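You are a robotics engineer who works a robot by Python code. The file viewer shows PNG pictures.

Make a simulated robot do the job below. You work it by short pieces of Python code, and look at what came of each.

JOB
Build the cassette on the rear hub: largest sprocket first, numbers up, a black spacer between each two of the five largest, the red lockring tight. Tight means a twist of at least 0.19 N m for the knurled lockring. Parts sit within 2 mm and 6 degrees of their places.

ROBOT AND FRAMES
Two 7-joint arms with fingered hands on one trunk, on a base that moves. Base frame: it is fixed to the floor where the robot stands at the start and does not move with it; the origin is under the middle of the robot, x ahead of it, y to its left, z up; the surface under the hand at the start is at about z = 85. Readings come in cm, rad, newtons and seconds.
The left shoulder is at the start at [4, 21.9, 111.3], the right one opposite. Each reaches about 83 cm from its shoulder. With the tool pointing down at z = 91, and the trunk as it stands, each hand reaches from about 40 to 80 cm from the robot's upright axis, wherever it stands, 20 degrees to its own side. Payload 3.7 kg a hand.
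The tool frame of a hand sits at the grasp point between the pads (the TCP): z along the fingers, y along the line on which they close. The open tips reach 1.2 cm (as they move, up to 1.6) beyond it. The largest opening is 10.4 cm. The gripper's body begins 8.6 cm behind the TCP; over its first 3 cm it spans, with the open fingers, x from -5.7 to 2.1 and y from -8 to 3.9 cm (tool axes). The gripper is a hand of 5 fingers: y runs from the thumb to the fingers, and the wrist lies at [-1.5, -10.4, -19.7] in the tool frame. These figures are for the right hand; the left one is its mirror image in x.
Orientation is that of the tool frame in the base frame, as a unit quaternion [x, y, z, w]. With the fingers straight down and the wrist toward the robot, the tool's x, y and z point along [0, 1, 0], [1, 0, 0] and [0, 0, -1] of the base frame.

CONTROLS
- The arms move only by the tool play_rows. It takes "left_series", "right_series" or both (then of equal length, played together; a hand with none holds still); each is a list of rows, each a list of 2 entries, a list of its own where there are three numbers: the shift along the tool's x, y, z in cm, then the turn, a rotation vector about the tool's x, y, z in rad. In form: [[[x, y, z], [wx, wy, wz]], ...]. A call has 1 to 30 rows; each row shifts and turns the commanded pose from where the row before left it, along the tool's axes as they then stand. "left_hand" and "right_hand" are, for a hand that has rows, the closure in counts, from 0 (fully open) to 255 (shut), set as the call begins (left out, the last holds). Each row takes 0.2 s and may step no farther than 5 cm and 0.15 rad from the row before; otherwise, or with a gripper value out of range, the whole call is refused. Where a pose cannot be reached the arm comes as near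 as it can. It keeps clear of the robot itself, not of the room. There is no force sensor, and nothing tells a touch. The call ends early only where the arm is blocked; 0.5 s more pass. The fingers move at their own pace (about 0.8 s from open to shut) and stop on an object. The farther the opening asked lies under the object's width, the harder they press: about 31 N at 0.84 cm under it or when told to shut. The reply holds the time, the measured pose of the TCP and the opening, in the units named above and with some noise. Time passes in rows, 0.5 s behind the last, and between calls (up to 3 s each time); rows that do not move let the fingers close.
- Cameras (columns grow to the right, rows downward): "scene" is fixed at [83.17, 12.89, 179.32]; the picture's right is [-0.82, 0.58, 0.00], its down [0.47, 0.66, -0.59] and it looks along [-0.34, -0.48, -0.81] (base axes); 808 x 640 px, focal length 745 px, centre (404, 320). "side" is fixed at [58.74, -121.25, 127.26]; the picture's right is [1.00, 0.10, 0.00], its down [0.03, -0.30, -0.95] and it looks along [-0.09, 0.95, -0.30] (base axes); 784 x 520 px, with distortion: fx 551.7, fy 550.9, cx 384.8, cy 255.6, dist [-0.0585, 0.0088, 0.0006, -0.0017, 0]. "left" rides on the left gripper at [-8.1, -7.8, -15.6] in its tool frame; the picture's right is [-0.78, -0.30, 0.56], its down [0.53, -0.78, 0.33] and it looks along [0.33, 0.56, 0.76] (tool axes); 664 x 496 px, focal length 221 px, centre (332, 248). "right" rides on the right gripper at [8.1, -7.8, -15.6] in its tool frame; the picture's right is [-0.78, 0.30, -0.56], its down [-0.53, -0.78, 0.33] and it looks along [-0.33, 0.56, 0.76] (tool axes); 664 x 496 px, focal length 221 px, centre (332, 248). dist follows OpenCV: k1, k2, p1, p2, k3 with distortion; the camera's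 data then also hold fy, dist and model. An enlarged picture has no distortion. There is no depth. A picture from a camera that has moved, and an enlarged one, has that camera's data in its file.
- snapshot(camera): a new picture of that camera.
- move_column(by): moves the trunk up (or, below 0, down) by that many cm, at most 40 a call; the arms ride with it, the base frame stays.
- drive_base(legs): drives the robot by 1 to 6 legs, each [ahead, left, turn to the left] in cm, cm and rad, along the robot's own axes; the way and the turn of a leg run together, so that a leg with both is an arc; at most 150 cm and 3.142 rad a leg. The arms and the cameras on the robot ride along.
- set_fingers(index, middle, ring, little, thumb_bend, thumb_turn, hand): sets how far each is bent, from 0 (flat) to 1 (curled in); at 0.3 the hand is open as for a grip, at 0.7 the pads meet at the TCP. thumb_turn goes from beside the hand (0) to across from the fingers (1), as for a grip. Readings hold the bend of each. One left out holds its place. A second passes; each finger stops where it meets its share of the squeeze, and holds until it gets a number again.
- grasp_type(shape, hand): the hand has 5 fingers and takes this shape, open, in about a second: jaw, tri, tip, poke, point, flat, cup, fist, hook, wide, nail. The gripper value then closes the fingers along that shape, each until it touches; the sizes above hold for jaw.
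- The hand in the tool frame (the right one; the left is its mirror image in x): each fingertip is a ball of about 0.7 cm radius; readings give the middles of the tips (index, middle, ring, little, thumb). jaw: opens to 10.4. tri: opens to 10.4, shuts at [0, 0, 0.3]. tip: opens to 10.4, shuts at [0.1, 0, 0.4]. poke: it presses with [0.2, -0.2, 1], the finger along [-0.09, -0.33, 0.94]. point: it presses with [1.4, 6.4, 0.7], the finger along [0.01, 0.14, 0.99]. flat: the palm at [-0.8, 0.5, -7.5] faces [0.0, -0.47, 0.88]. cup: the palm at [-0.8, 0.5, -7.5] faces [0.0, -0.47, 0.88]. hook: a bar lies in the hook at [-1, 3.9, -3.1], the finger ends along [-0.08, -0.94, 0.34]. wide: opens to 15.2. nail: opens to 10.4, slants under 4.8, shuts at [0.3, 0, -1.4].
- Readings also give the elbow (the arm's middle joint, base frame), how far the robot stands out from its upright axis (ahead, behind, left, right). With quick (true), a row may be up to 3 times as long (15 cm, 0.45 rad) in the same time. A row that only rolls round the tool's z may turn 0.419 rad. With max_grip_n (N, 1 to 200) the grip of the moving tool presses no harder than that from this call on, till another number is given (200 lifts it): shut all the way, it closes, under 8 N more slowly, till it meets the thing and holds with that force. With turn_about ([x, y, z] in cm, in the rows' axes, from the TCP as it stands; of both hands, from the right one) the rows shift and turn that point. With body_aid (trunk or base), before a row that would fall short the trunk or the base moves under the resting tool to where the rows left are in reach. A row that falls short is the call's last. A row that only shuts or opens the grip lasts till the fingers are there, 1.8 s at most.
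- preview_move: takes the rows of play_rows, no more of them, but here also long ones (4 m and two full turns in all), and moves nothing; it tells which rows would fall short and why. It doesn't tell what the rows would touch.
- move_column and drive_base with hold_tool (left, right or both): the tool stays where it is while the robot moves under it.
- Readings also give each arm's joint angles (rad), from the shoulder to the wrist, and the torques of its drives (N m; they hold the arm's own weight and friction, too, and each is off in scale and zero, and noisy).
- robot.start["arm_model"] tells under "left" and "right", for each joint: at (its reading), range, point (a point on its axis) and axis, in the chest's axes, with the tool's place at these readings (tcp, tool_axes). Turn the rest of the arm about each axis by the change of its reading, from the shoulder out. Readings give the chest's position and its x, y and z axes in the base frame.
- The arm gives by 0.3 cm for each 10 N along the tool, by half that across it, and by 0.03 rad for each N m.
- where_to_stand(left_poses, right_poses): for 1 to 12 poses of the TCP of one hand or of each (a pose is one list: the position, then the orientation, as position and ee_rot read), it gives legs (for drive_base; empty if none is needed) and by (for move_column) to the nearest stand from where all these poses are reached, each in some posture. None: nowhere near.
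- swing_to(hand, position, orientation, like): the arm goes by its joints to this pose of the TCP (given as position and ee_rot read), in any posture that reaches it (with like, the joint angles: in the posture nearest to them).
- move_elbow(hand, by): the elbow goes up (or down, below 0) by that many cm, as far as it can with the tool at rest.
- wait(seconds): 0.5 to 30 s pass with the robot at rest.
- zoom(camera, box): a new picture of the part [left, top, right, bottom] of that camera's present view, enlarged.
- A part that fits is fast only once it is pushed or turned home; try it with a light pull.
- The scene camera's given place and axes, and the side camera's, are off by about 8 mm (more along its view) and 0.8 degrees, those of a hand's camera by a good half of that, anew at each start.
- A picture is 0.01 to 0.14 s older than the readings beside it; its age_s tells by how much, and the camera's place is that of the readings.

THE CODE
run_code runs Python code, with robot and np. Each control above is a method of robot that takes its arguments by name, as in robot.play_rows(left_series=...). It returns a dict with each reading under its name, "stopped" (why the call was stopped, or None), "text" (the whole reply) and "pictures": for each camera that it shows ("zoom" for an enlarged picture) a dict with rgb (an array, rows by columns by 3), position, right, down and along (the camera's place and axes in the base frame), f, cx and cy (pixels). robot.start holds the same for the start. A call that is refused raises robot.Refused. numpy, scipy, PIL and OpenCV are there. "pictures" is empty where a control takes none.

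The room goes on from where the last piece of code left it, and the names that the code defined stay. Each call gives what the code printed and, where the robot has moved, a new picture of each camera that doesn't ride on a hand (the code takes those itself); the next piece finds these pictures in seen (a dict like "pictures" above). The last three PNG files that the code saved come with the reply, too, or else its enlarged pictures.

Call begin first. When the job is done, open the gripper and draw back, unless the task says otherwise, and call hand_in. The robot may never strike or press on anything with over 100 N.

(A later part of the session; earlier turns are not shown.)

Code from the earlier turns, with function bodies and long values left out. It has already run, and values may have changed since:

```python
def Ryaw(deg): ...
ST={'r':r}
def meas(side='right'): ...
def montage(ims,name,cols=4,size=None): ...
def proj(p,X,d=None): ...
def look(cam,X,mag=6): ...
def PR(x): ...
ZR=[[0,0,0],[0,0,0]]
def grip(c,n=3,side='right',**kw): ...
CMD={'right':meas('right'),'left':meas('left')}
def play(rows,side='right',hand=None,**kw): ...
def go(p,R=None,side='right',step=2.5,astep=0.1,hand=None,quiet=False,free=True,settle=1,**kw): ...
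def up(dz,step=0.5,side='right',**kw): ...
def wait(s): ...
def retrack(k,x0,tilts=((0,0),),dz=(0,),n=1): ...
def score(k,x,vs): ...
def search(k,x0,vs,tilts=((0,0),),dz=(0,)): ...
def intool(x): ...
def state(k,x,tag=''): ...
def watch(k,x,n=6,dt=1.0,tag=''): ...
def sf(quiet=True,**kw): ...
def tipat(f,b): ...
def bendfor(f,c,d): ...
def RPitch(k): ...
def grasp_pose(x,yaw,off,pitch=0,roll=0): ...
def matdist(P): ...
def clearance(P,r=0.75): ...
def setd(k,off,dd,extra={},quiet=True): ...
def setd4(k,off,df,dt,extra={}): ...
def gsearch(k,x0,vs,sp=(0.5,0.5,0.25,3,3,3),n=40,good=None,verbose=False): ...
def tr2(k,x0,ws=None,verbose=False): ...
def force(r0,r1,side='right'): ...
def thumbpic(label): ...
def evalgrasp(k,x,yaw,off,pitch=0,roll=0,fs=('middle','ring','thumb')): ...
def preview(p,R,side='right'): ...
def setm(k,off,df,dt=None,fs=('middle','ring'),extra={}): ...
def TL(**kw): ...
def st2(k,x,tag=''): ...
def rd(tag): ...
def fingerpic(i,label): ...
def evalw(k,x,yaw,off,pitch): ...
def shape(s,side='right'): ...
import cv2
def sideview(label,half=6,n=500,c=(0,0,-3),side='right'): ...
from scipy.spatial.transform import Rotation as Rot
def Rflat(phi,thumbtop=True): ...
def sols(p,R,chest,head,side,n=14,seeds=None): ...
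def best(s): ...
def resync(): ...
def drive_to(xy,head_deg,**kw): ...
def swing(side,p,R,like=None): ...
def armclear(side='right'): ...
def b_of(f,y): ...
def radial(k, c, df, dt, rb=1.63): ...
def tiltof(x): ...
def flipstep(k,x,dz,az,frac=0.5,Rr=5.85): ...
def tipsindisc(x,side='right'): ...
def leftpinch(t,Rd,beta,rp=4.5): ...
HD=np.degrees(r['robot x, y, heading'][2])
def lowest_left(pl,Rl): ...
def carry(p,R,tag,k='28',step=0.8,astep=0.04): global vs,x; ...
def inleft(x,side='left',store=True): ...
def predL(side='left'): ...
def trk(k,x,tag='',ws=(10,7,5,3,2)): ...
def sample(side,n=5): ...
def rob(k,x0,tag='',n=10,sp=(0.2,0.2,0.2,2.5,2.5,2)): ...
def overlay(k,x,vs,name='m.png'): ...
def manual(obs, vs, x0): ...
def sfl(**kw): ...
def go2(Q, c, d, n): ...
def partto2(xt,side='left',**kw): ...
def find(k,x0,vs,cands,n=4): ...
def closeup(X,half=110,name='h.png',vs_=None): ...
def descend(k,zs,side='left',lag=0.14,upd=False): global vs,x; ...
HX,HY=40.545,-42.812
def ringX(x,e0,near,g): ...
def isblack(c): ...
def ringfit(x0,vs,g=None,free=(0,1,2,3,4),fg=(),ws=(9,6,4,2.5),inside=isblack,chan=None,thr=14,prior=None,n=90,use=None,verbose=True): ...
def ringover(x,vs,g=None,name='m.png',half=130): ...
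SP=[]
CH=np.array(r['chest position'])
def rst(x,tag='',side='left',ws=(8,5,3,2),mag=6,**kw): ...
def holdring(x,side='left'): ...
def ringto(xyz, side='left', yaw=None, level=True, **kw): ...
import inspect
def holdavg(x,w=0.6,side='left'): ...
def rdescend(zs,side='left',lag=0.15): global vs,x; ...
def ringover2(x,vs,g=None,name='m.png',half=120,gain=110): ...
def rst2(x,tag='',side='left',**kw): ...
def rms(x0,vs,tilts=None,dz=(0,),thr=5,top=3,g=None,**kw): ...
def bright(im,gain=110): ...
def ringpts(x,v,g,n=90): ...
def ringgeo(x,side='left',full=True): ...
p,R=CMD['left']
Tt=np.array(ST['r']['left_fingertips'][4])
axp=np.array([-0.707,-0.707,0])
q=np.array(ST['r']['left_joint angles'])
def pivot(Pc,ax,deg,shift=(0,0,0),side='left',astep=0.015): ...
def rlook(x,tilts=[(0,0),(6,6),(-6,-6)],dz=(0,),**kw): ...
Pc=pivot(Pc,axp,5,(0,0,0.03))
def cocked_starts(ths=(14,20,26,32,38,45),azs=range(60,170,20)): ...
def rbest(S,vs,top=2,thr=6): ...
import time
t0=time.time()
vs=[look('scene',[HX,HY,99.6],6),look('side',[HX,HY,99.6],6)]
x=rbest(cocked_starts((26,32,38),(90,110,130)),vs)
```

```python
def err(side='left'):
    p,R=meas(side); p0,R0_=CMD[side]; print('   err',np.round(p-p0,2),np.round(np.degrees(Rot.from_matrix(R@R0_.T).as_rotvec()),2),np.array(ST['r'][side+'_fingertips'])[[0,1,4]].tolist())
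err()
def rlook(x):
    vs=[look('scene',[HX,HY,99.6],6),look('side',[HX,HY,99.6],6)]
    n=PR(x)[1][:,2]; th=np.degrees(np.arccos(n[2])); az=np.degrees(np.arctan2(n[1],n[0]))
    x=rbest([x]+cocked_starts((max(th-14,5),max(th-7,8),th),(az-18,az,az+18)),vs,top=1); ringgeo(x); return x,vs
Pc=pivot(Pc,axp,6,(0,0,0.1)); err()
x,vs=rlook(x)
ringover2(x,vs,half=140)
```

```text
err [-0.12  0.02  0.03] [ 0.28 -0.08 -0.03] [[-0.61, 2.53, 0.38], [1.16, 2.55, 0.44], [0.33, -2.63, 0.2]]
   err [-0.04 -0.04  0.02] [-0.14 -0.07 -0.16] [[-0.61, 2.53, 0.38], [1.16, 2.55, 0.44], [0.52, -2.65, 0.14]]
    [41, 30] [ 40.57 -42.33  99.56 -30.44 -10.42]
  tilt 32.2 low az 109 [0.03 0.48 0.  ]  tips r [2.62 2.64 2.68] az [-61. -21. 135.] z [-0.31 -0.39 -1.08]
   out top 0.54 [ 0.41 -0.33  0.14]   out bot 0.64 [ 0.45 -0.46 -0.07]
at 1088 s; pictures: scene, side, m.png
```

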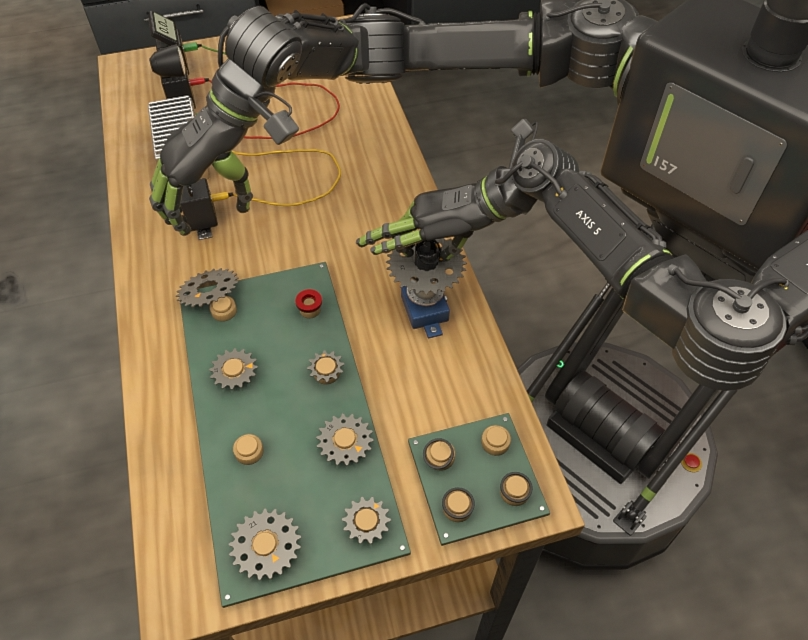

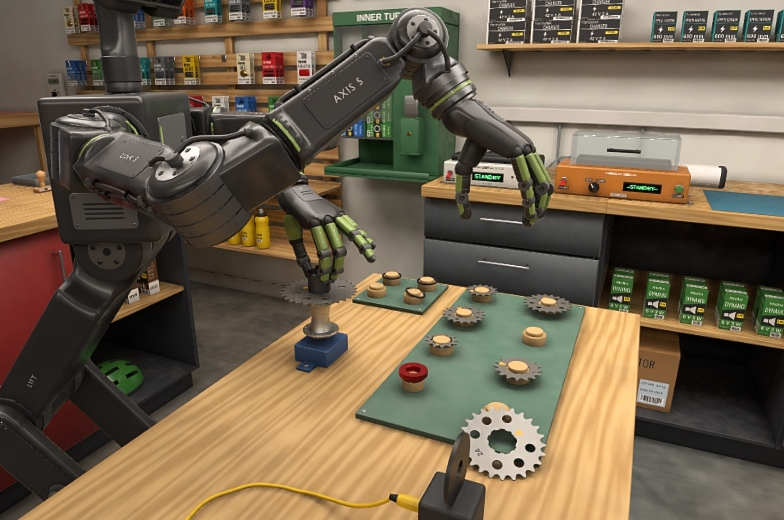

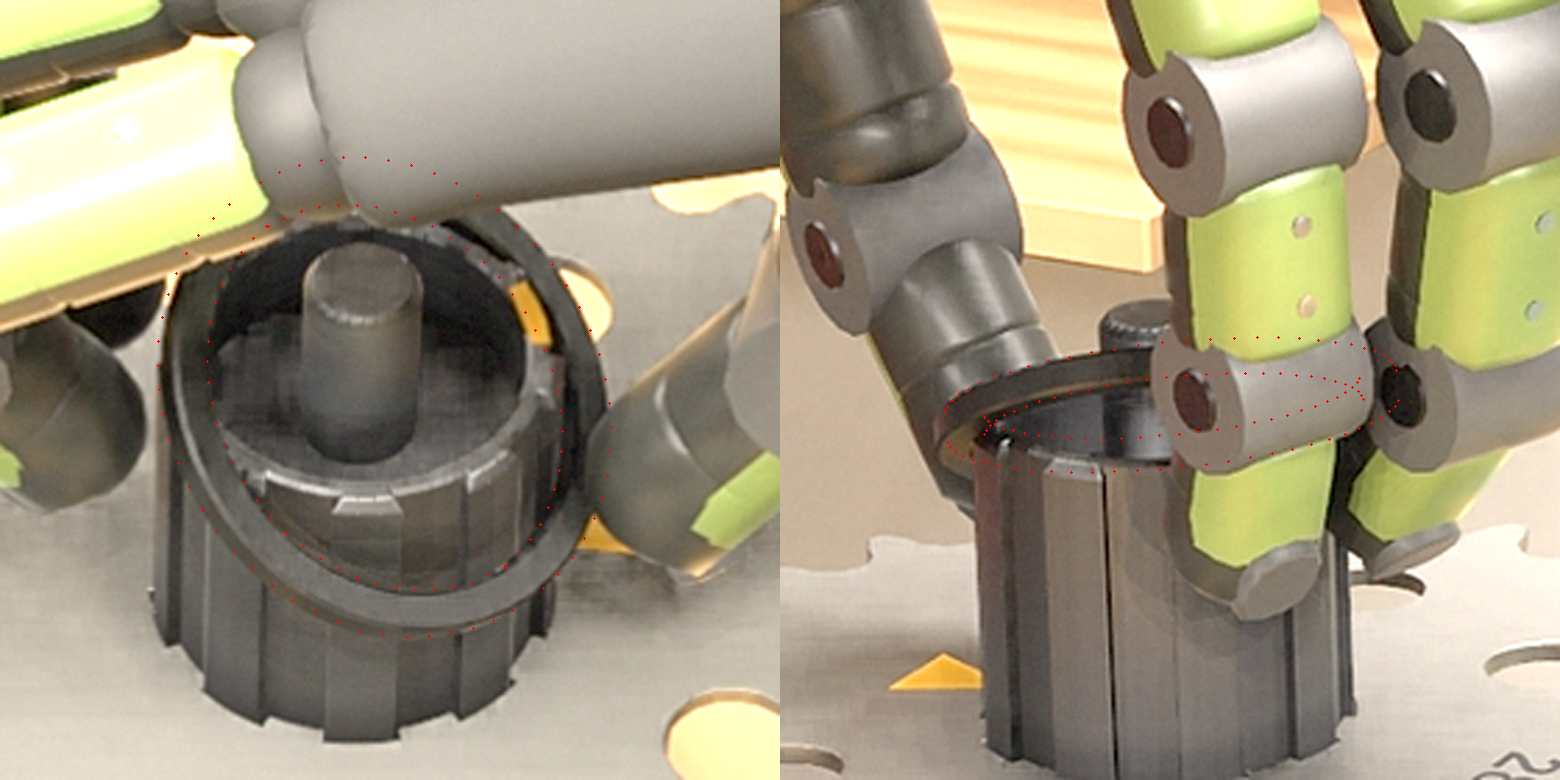

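```python
Pc=pivot(Pc,axp,4,(0,0,0.15)); err()
x,vs=rlook(x)
Pc=pivot(Pc,axp,3,(0,0,0.15)); err()
x,vs=rlook(x)
ringover2(x,vs,half=140)
```

```text
err [ 0.08  0.03 -0.  ] [ 0.2  -0.01 -0.13] [[-0.61, 2.53, 0.38], [1.16, 2.55, 0.44], [-0.3, -2.7, 0.07]]
    [29, 25] [ 40.64 -42.19  99.7  -32.96 -12.92]
  tilt 35.4 low az 111 [0.09 0.62 0.14]  tips r [2.55 2.68 2.73] az [-57. -18. 149.] z [ 0.13  0.04 -0.91]
   out top 0.68 [ 0.6  -0.23  0.21]   out bot 0.75 [ 0.65 -0.36  0.01]
   err [-0.03 -0.05  0.04] [-0.24 -0.1  -0.03] [[-0.61, 2.53, 0.38], [1.16, 2.55, 0.44], [-0.29, -2.47, 0.02]]
    [29, 25] [ 40.42 -42.34  99.41 -28.54   0.9 ]
  tilt 28.6 low az 88 [-0.13  0.48 -0.15]  tips r [2.51 2.55 2.58] az [-61. -20. 153.] z [ 0.59  0.5  -0.63]
   out top 0.27 [ 0.23 -0.01  0.14]   out bot 0.27 [ 0.22 -0.13 -0.07]
at 1091 s; pictures: scene, side, m.png
```

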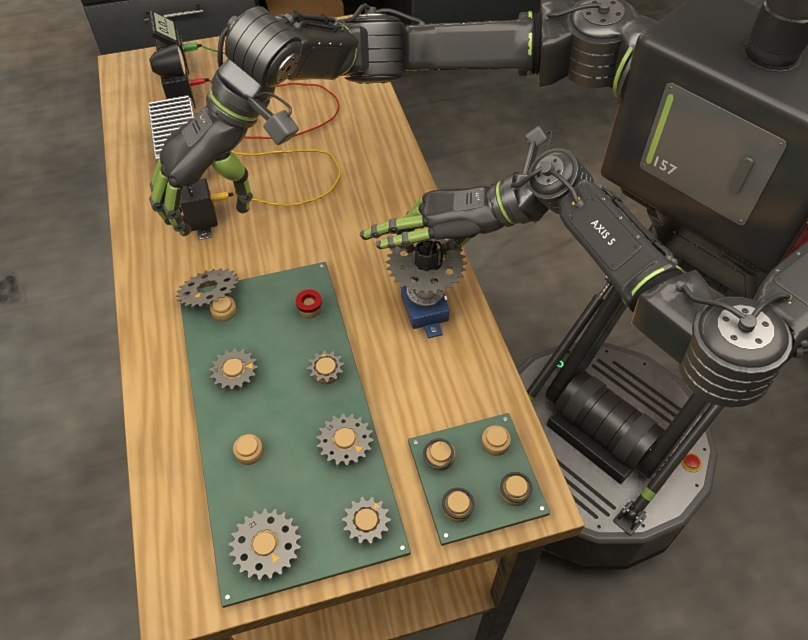

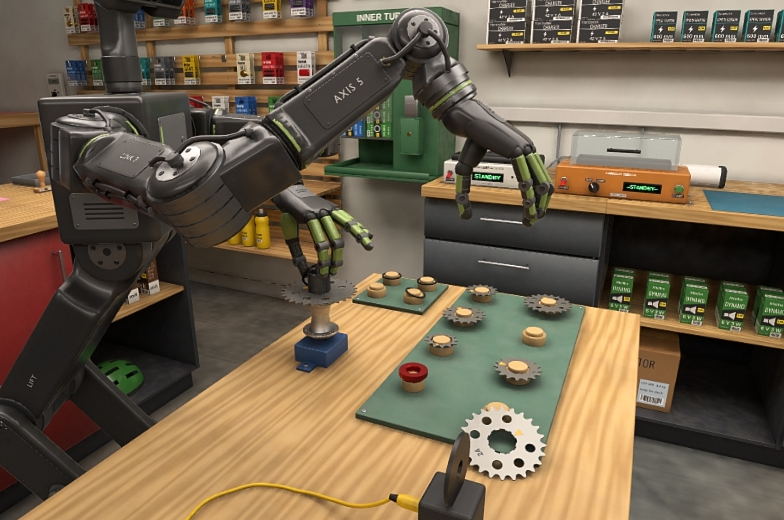

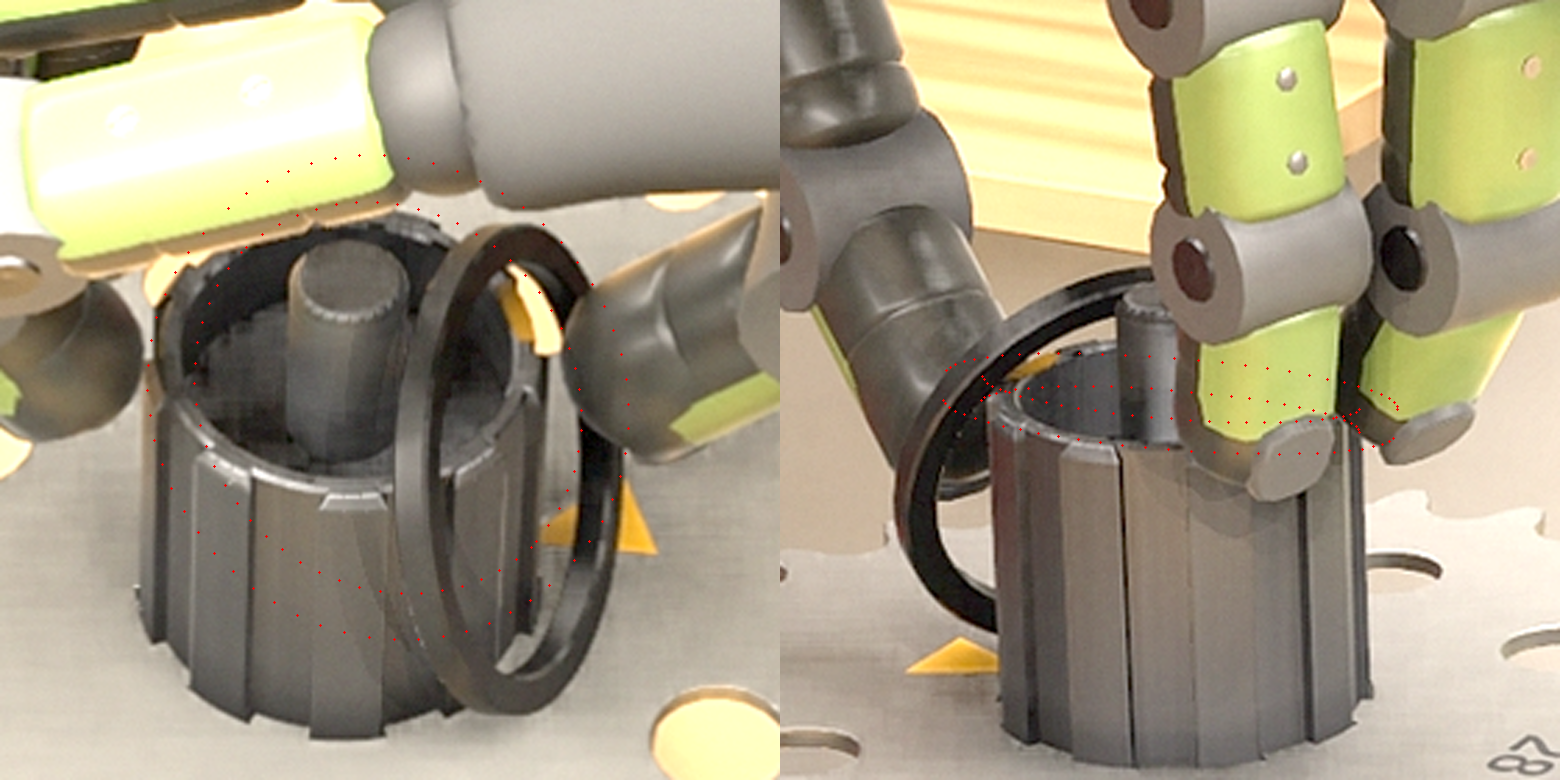

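```python
vs=[look('scene',[HX-1,HY+1.3,98.6],6),look('side',[HX-1,HY+1.3,98.6],6)]
S=[]
for th in (68,78):
    for az in (115,130,145):
        a=2.0; S.append([HX+a*np.cos(np.radians(az)),HY+a*np.sin(np.radians(az)),98.6,-th*np.sin(np.radians(az)),th*np.cos(np.radians(az)),0])
x=rbest(S,vs); ringgeo(x); err()
ringover2(x,vs,half=170)
vl=look('left',[HX-1,HY+1.3,98.8],4)
montage([cv2.resize(bright(vl['rgb'],150),None,fx=1.5,fy=1.5,interpolation=cv2.INTER_CUBIC)],'l.png',cols=1)
```

```text
[41, 59] [ 39.46 -41.41  98.53 -53.75 -45.3 ]
    [39, 28] [ 39.31 -41.21  98.4  -59.95 -58.2 ]
  tilt 70.3 low az 130 [-1.09  1.4  -1.03]  tips r [2.51 2.55 2.58] az [-61. -20. 153.] z [ 0.59  0.5  -0.63]
   out top 1.23 [-0.29 -1.19 -0.08]   out bot 1.38 [-0.14 -1.36 -0.16]
   err [-0.03 -0.05  0.04] [-0.24 -0.1  -0.03] [[-0.61, 2.53, 0.38], [1.16, 2.55, 0.44], [-0.29, -2.47, 0.02]]
at 1091 s; pictures: m.png, l.png
```

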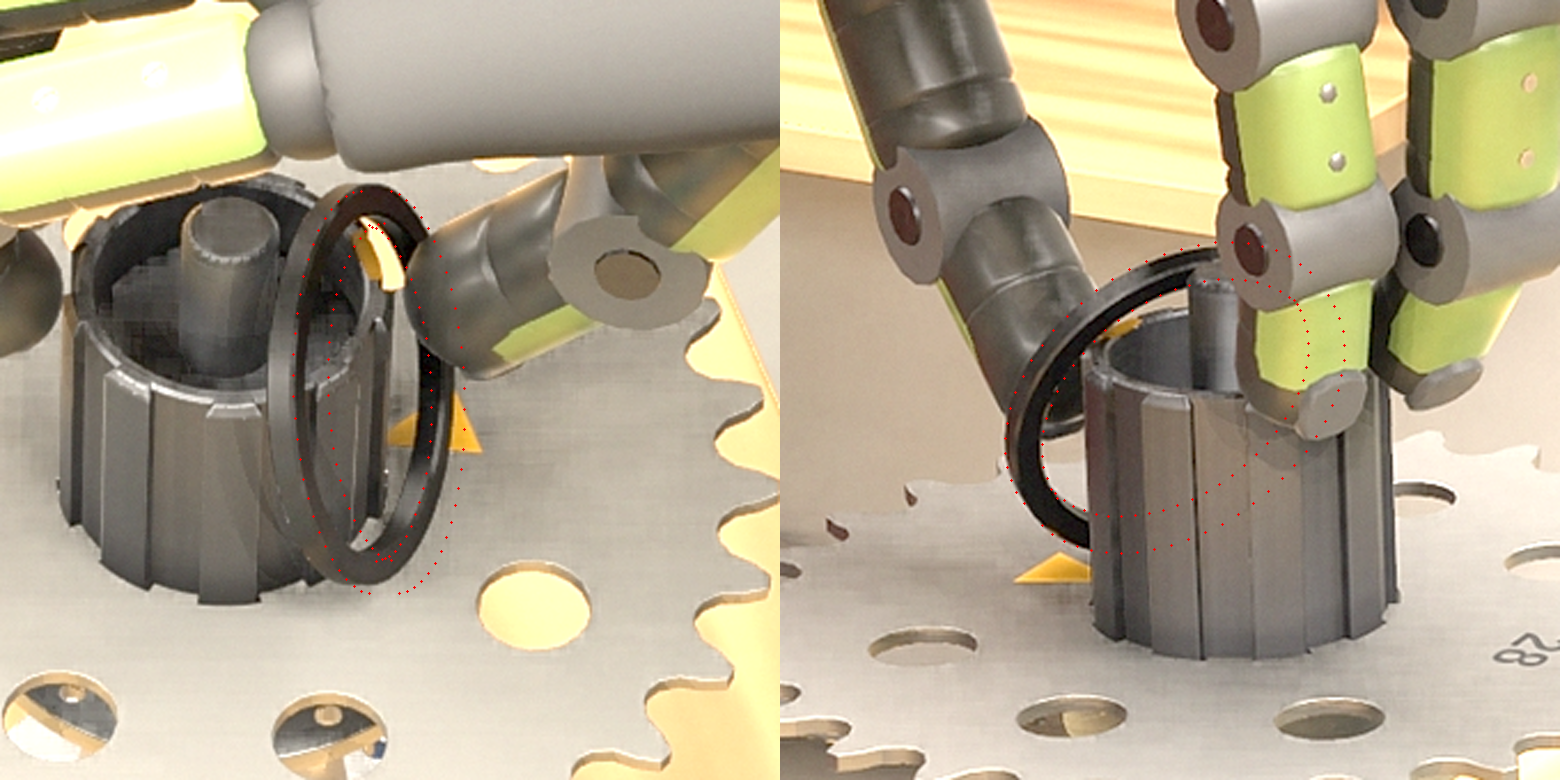

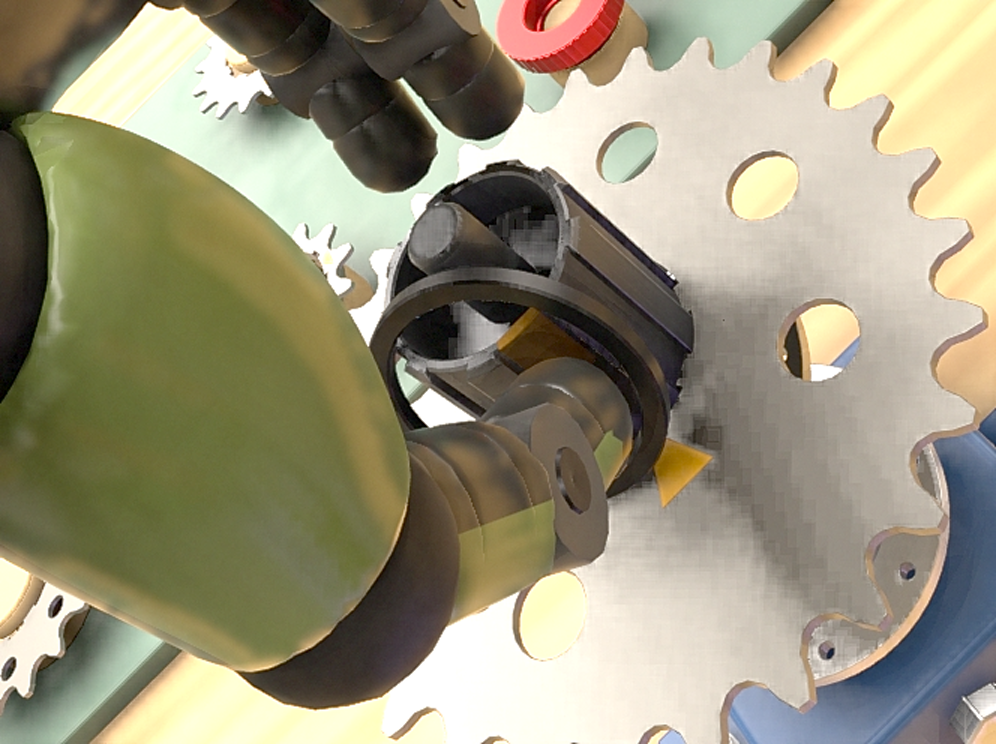

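```python
p,R=CMD['left']; d=np.array([np.cos(np.radians(135)),np.sin(np.radians(135)),0])
go(p+0.35*d+[0,0,0.7],side='left',step=0.12,quiet=True)
go(CMD['left'][0]+0.6*d+[0,0,2.5],side='left',step=0.4,quiet=True)
go(np.array([44,-27,106]),Ryaw(-40),side='left',step=1.5,quiet=True)
vs=[look('scene',[HX-1,HY+1.3,98.6],6),look('side',[HX-1,HY+1.3,98.6],6)]
S=[]
for th in (64,72):
    for az in (120,130,140):
        for a in (1.5,1.8):
            S.append([HX+a*np.cos(np.radians(az)),HY+a*np.sin(np.radians(az)),98.55,-th*np.sin(np.radians(az)),th*np.cos(np.radians(az)),0])
x=rbest(S,vs,top=3); ringgeo(x,full=False)
ringover2(x,vs,half=170)
```

```text
[116, 72] [ 39.55 -41.59  98.55 -56.9  -42.03]
    [116, 71] [ 39.55 -41.59  98.55 -56.9  -42.03]
    [115, 72] [ 39.55 -41.59  98.55 -56.9  -42.03]
  tilt 70.7 low az 126 [-0.99  1.22 -1.01]  tips r [14.57 16.24 17.32] az [70. 67. 85.] z [6.09 6.03 6.46]
at 1098 s; pictures: scene, side, m.png
```

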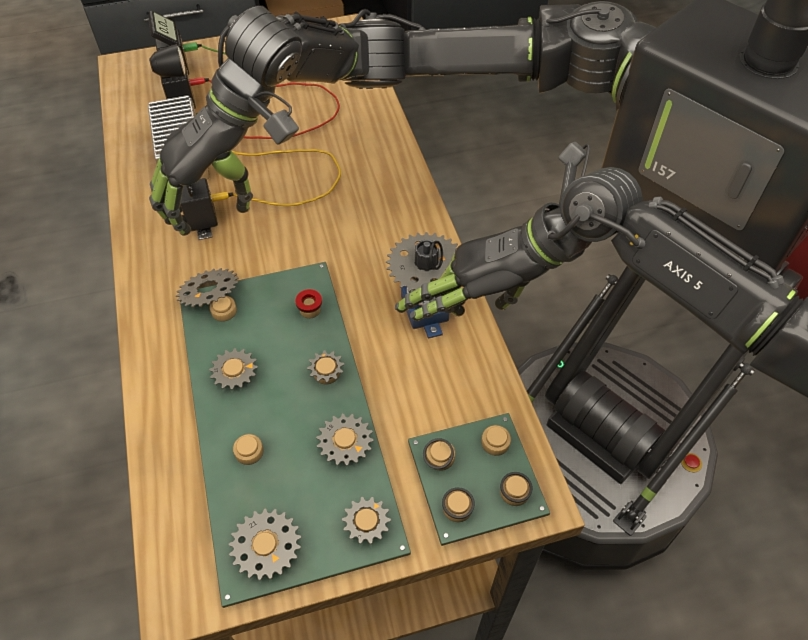

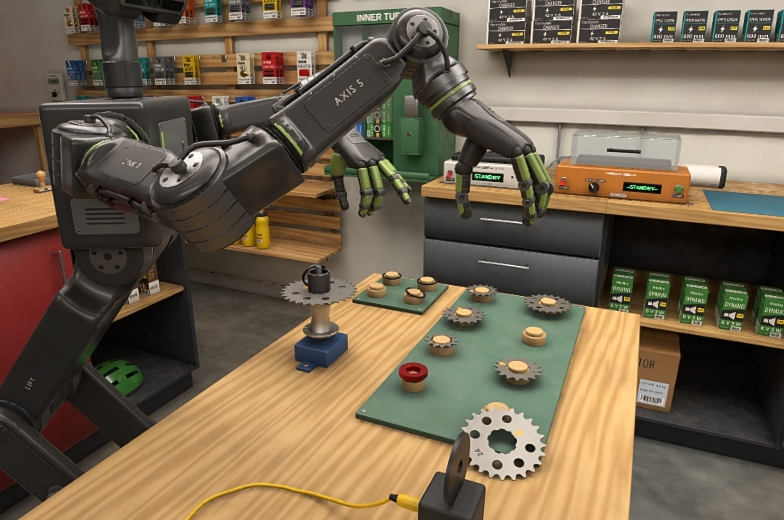

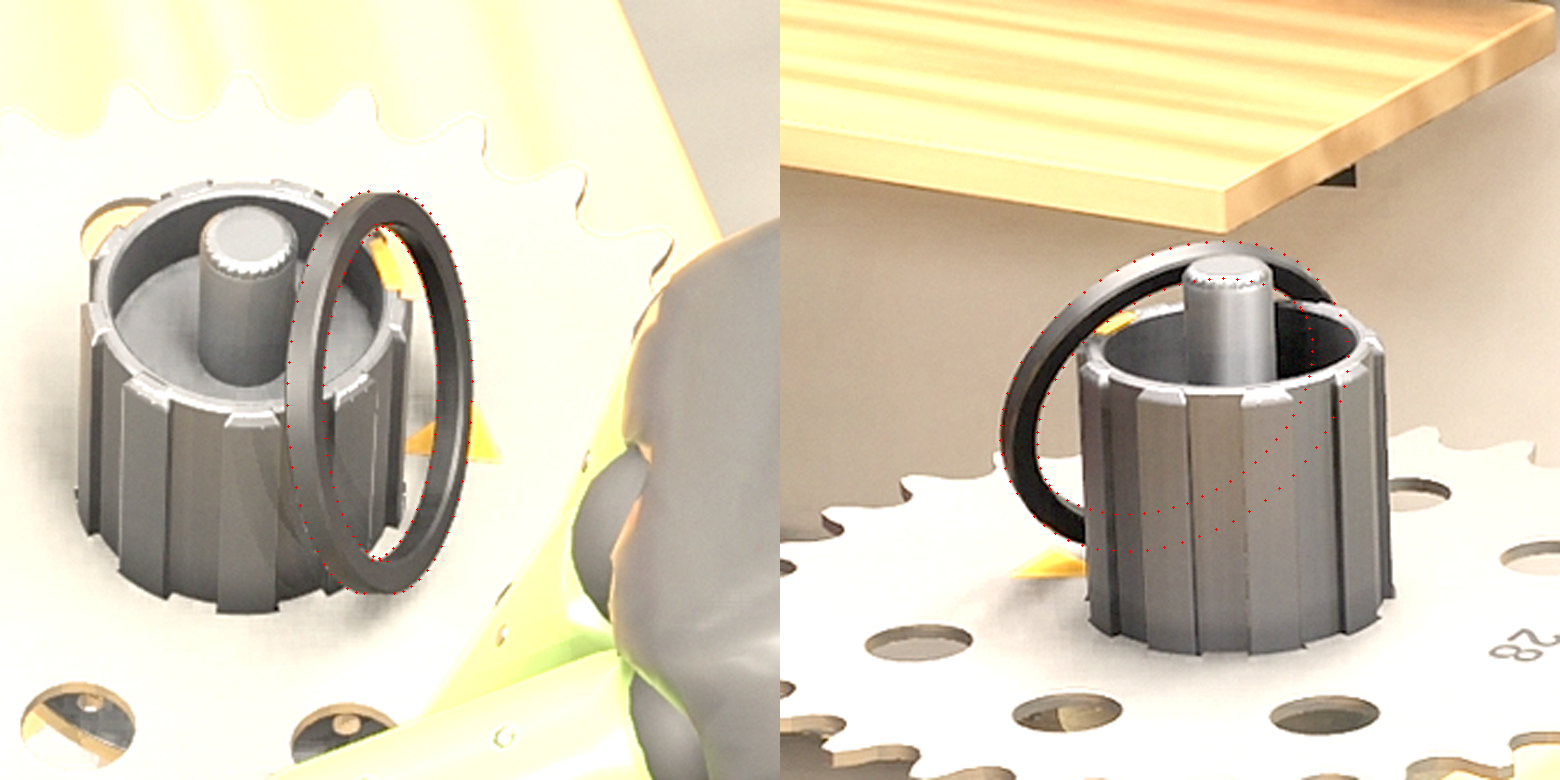

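```python
XLEAN=x.copy()
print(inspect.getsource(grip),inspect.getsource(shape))
go(np.array([54,-20,100]),Ryaw(0),side='left',step=2,quiet=True)
shape('nail','left')
ims=[]
for c in (120,140,155,175):
    grip(c,5,'left',max_grip_n=5) if False else play([ZR]*5,'left',c)
    ims.append(sideview('nail %d'%c,half=4.5,n=520,c=(0,0,-2),side='left'))
montage(ims,'m.png',cols=2)
```

```text
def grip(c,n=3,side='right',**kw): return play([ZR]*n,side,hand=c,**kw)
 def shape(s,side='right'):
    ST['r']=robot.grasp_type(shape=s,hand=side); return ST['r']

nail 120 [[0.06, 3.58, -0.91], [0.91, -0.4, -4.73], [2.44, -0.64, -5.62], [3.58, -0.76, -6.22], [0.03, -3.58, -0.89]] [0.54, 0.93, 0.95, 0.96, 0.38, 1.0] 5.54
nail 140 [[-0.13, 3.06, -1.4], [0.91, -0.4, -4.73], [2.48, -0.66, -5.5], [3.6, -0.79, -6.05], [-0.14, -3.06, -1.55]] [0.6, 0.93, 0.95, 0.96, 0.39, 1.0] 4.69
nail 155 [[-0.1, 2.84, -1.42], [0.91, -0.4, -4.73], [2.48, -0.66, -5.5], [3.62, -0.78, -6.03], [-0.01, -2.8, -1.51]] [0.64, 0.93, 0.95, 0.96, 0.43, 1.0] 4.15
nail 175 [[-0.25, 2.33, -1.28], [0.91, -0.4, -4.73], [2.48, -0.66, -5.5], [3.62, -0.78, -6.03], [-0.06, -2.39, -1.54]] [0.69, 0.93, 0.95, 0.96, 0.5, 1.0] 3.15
at 1107 s; pictures: scene, side, m.png
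```

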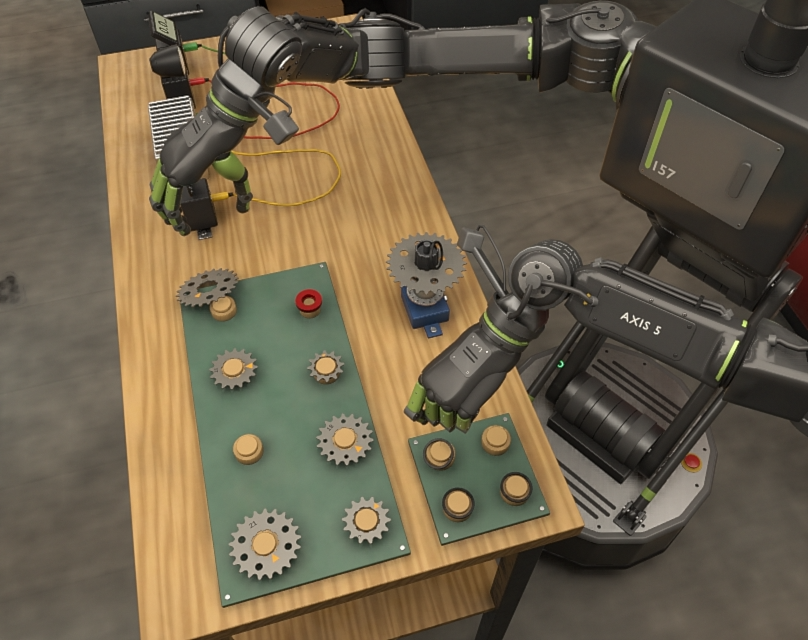

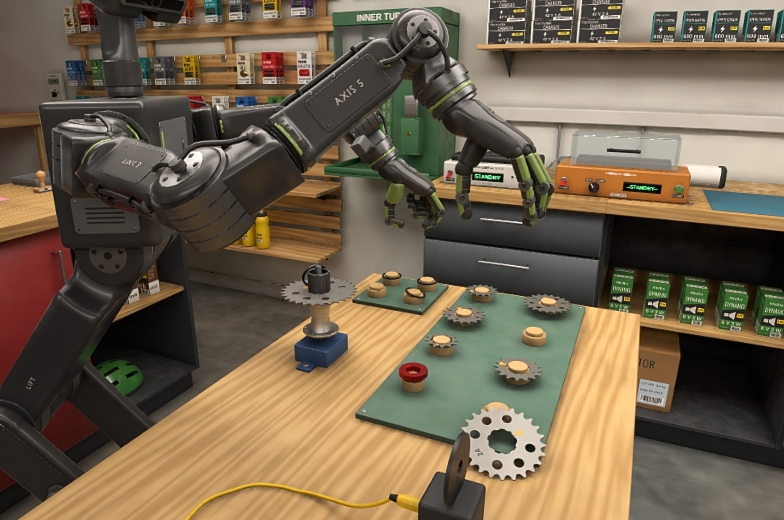

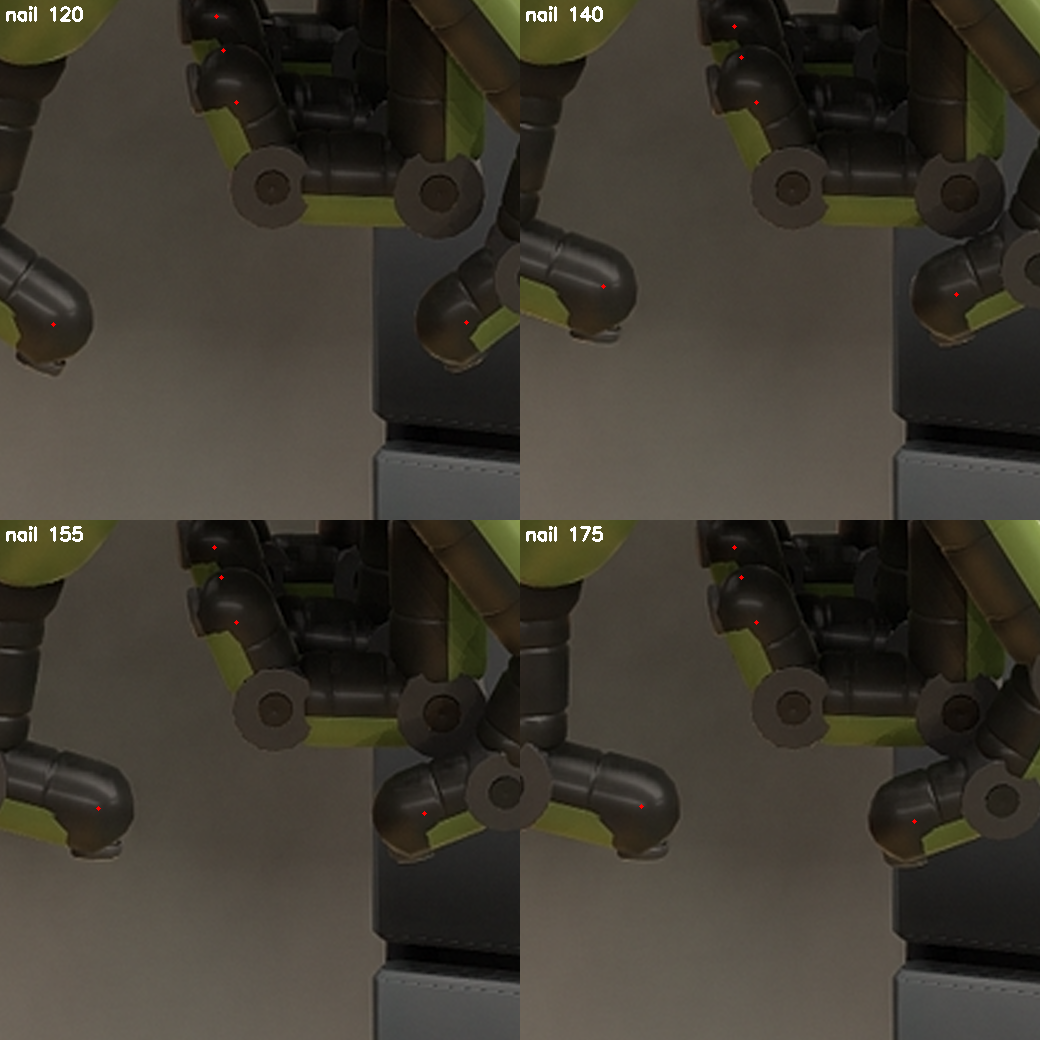

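```python
play([ZR]*4,'left',142)
x=np.r_[SP[2][:3],0,0,0] if len(SP[2])==3 else np.r_[SP[2][:5],0]
x,vs=rst(x,'sp2'); XS2=x.copy()
Rn=Ryaw(0); OFFN=np.array([-0.1,0,-0.9])
go(x[:3]-Rn@OFFN+[0,0,3],Rn,side='left',step=1.5,quiet=True)
go(x[:3]-Rn@OFFN,Rn,side='left',step=0.4,quiet=True); err()
x,vs=rst(x,'sp2')
ringover(x,vs,half=150)
```

```text
sp2 [ 56.58 -13.57  87.85   0.22  -0.13] inl [180, 81] tool [ 6.38  2.59 12.14] r [6.43 6.18 8.59] n [13.56 17.01 13.69]
   err [-0.04  0.05  0.07] [-0.   -0.11 -0.11] [[-0.05, 3.07, -1.29], [0.91, -0.4, -4.73], [-0.12, -3.09, -1.4]]
sp2 [ 56.56 -13.51  87.84   0.67  -0.27] inl [2, 81] tool [-0.06 -0.   -0.86] r [3.07 1.09 3.09] n [0.54 3.98 0.67]
at 1113 s; pictures: scene, side, m.png
```

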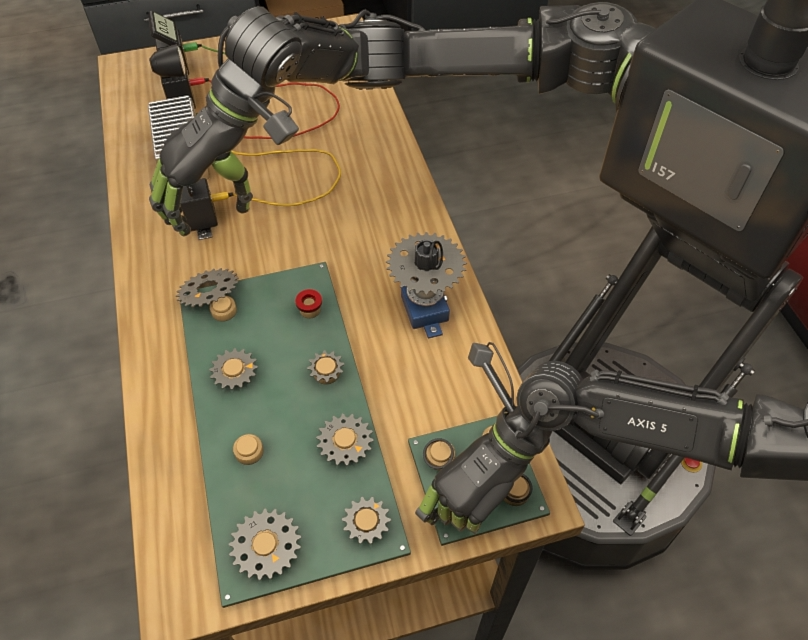

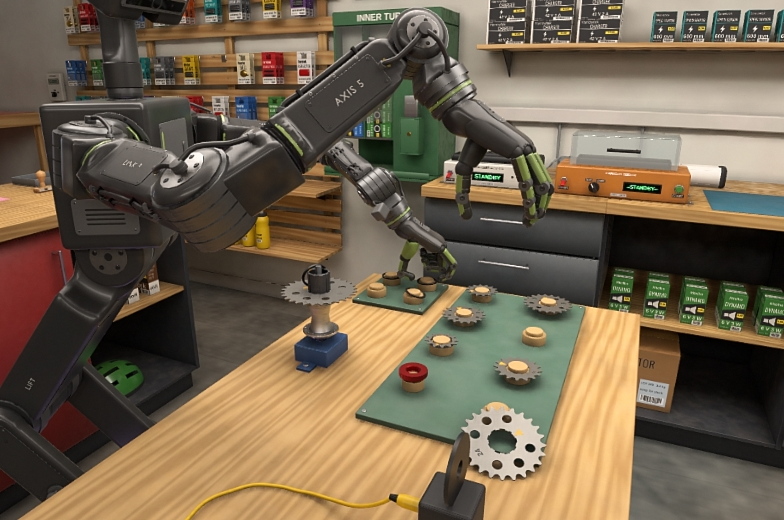

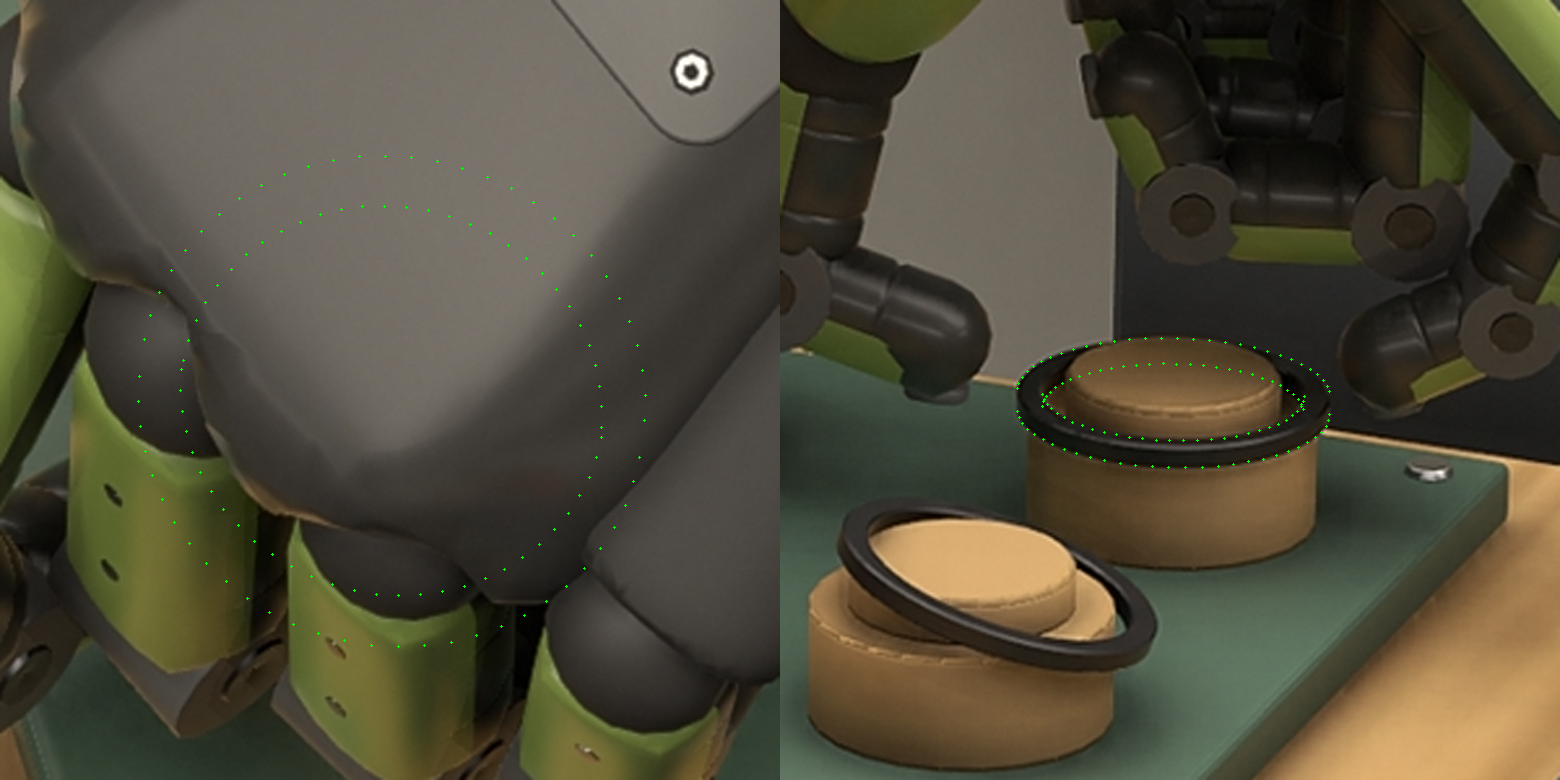

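```python
def sv(C,half=150,cam='side',gain=200,size=780):
    v=look(cam,C,6); u=proj(v,np.array(C))[0].astype(int); hv=int(half*0.6)
    im=v['rgb'][max(u[1]-hv,0):u[1]+hv,max(u[0]-half,0):u[0]+half]
    return cv2.resize(bright(im,gain),(size,int(size*0.6)),interpolation=cv2.INTER_CUBIC)
up(-0.28,step=0.15,side='left',quiet=True)
C=XS2[:3]+[0,0,0.3]; ims=[sv(C,130)]
for c in (155,166):
    play([ZR]*4,'left',c,max_grip_n=5); err(); ims.append(sv(C,130))
montage(ims,'m.png',cols=2)
```

```text
err [-0.    0.07 -0.01] [ 0.06 -0.14 -0.08] [[-0.01, 2.74, -1.41], [0.91, -0.4, -4.73], [-0.05, -2.81, -1.5]]
   err [0.01 0.06 0.03] [ 0.06 -0.14 -0.08] [[-0.16, 2.45, -1.4], [0.95, -0.41, -5.19], [-0.16, -2.62, -1.49]]
at 1116 s; pictures: scene, side, m.png
```

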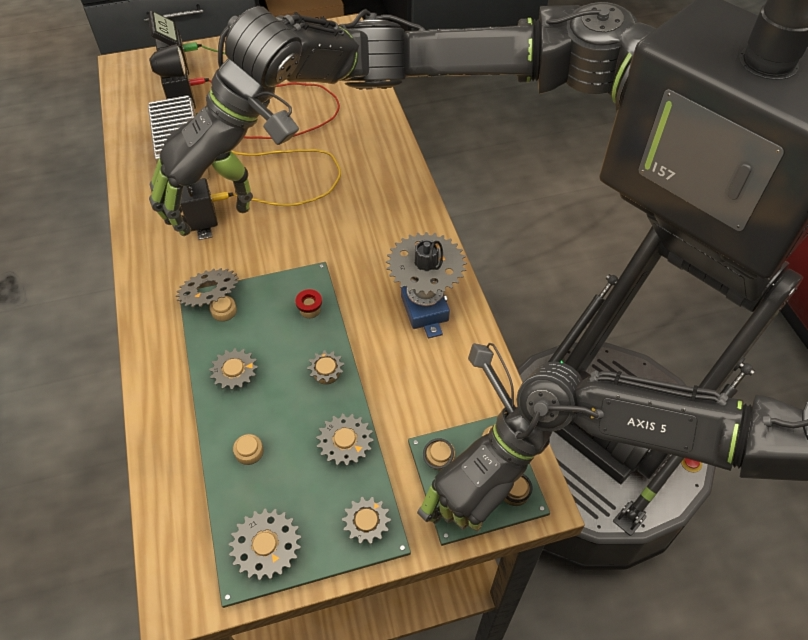

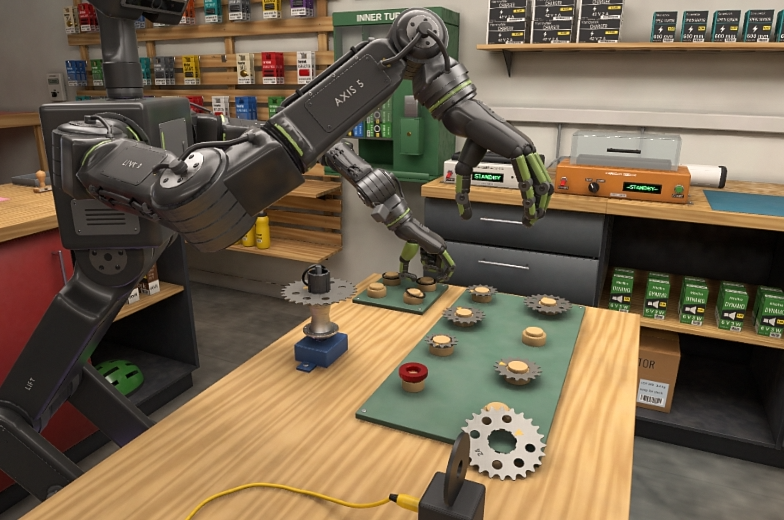

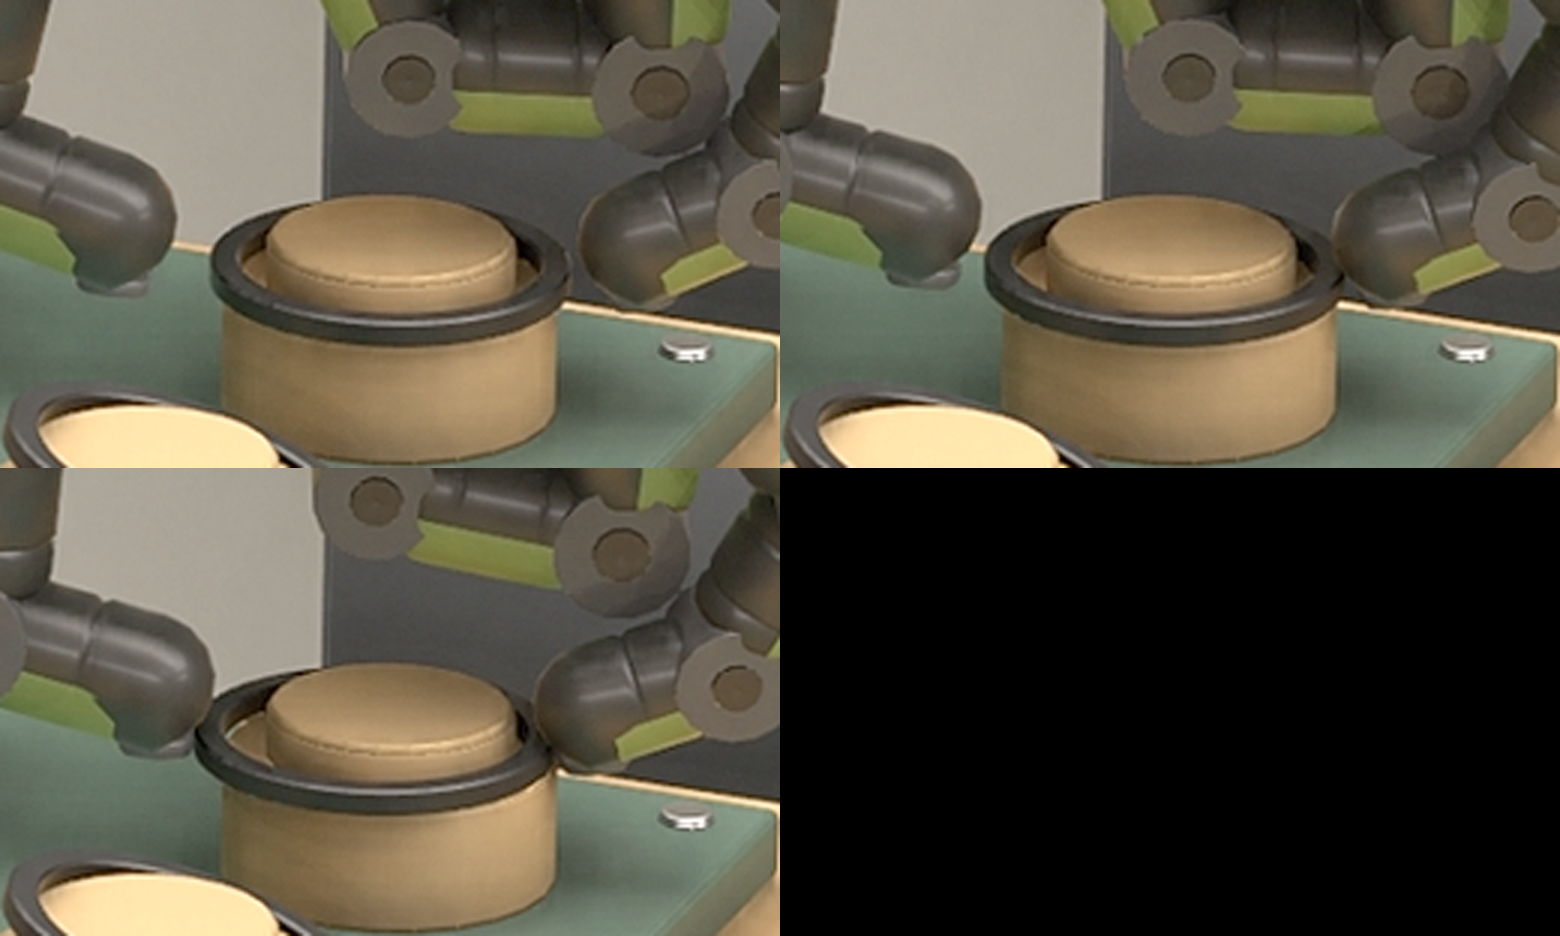

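```python
ims=[]
play([ZR]*5,'left',255,max_grip_n=5); err(); ims.append(sv(C,130))
wait(1.0); err(); ims.append(sv(C,130))
up(0.3,step=0.15,side='left',quiet=True); err(); ims.append(sv(C,130))
wait(1.0); err(); ims.append(sv(C,130))
montage(ims,'m.png',cols=2)
```

```text
err [-0.    0.07 -0.  ] [-0.02 -0.06 -0.08] [[-0.16, 2.45, -1.4], [0.93, -0.33, -5.68], [-0.16, -2.62, -1.49]]
   err [-0.    0.07 -0.  ] [-0.02 -0.06 -0.08] [[-0.16, 2.45, -1.4], [0.93, -0.33, -5.68], [-0.16, -2.62, -1.49]]
   err [-0.02  0.06 -0.09] [-0.02 -0.04 -0.06] [[-0.16, 2.45, -1.4], [0.93, -0.33, -5.68], [-0.16, -2.62, -1.49]]
   err [-0.05  0.09 -0.1 ] [-0.02 -0.04 -0.06] [[-0.16, 2.45, -1.4], [0.93, -0.33, -5.68], [-0.16, -2.62, -1.49]]
at 1120 s; pictures: scene, side, m.png
```

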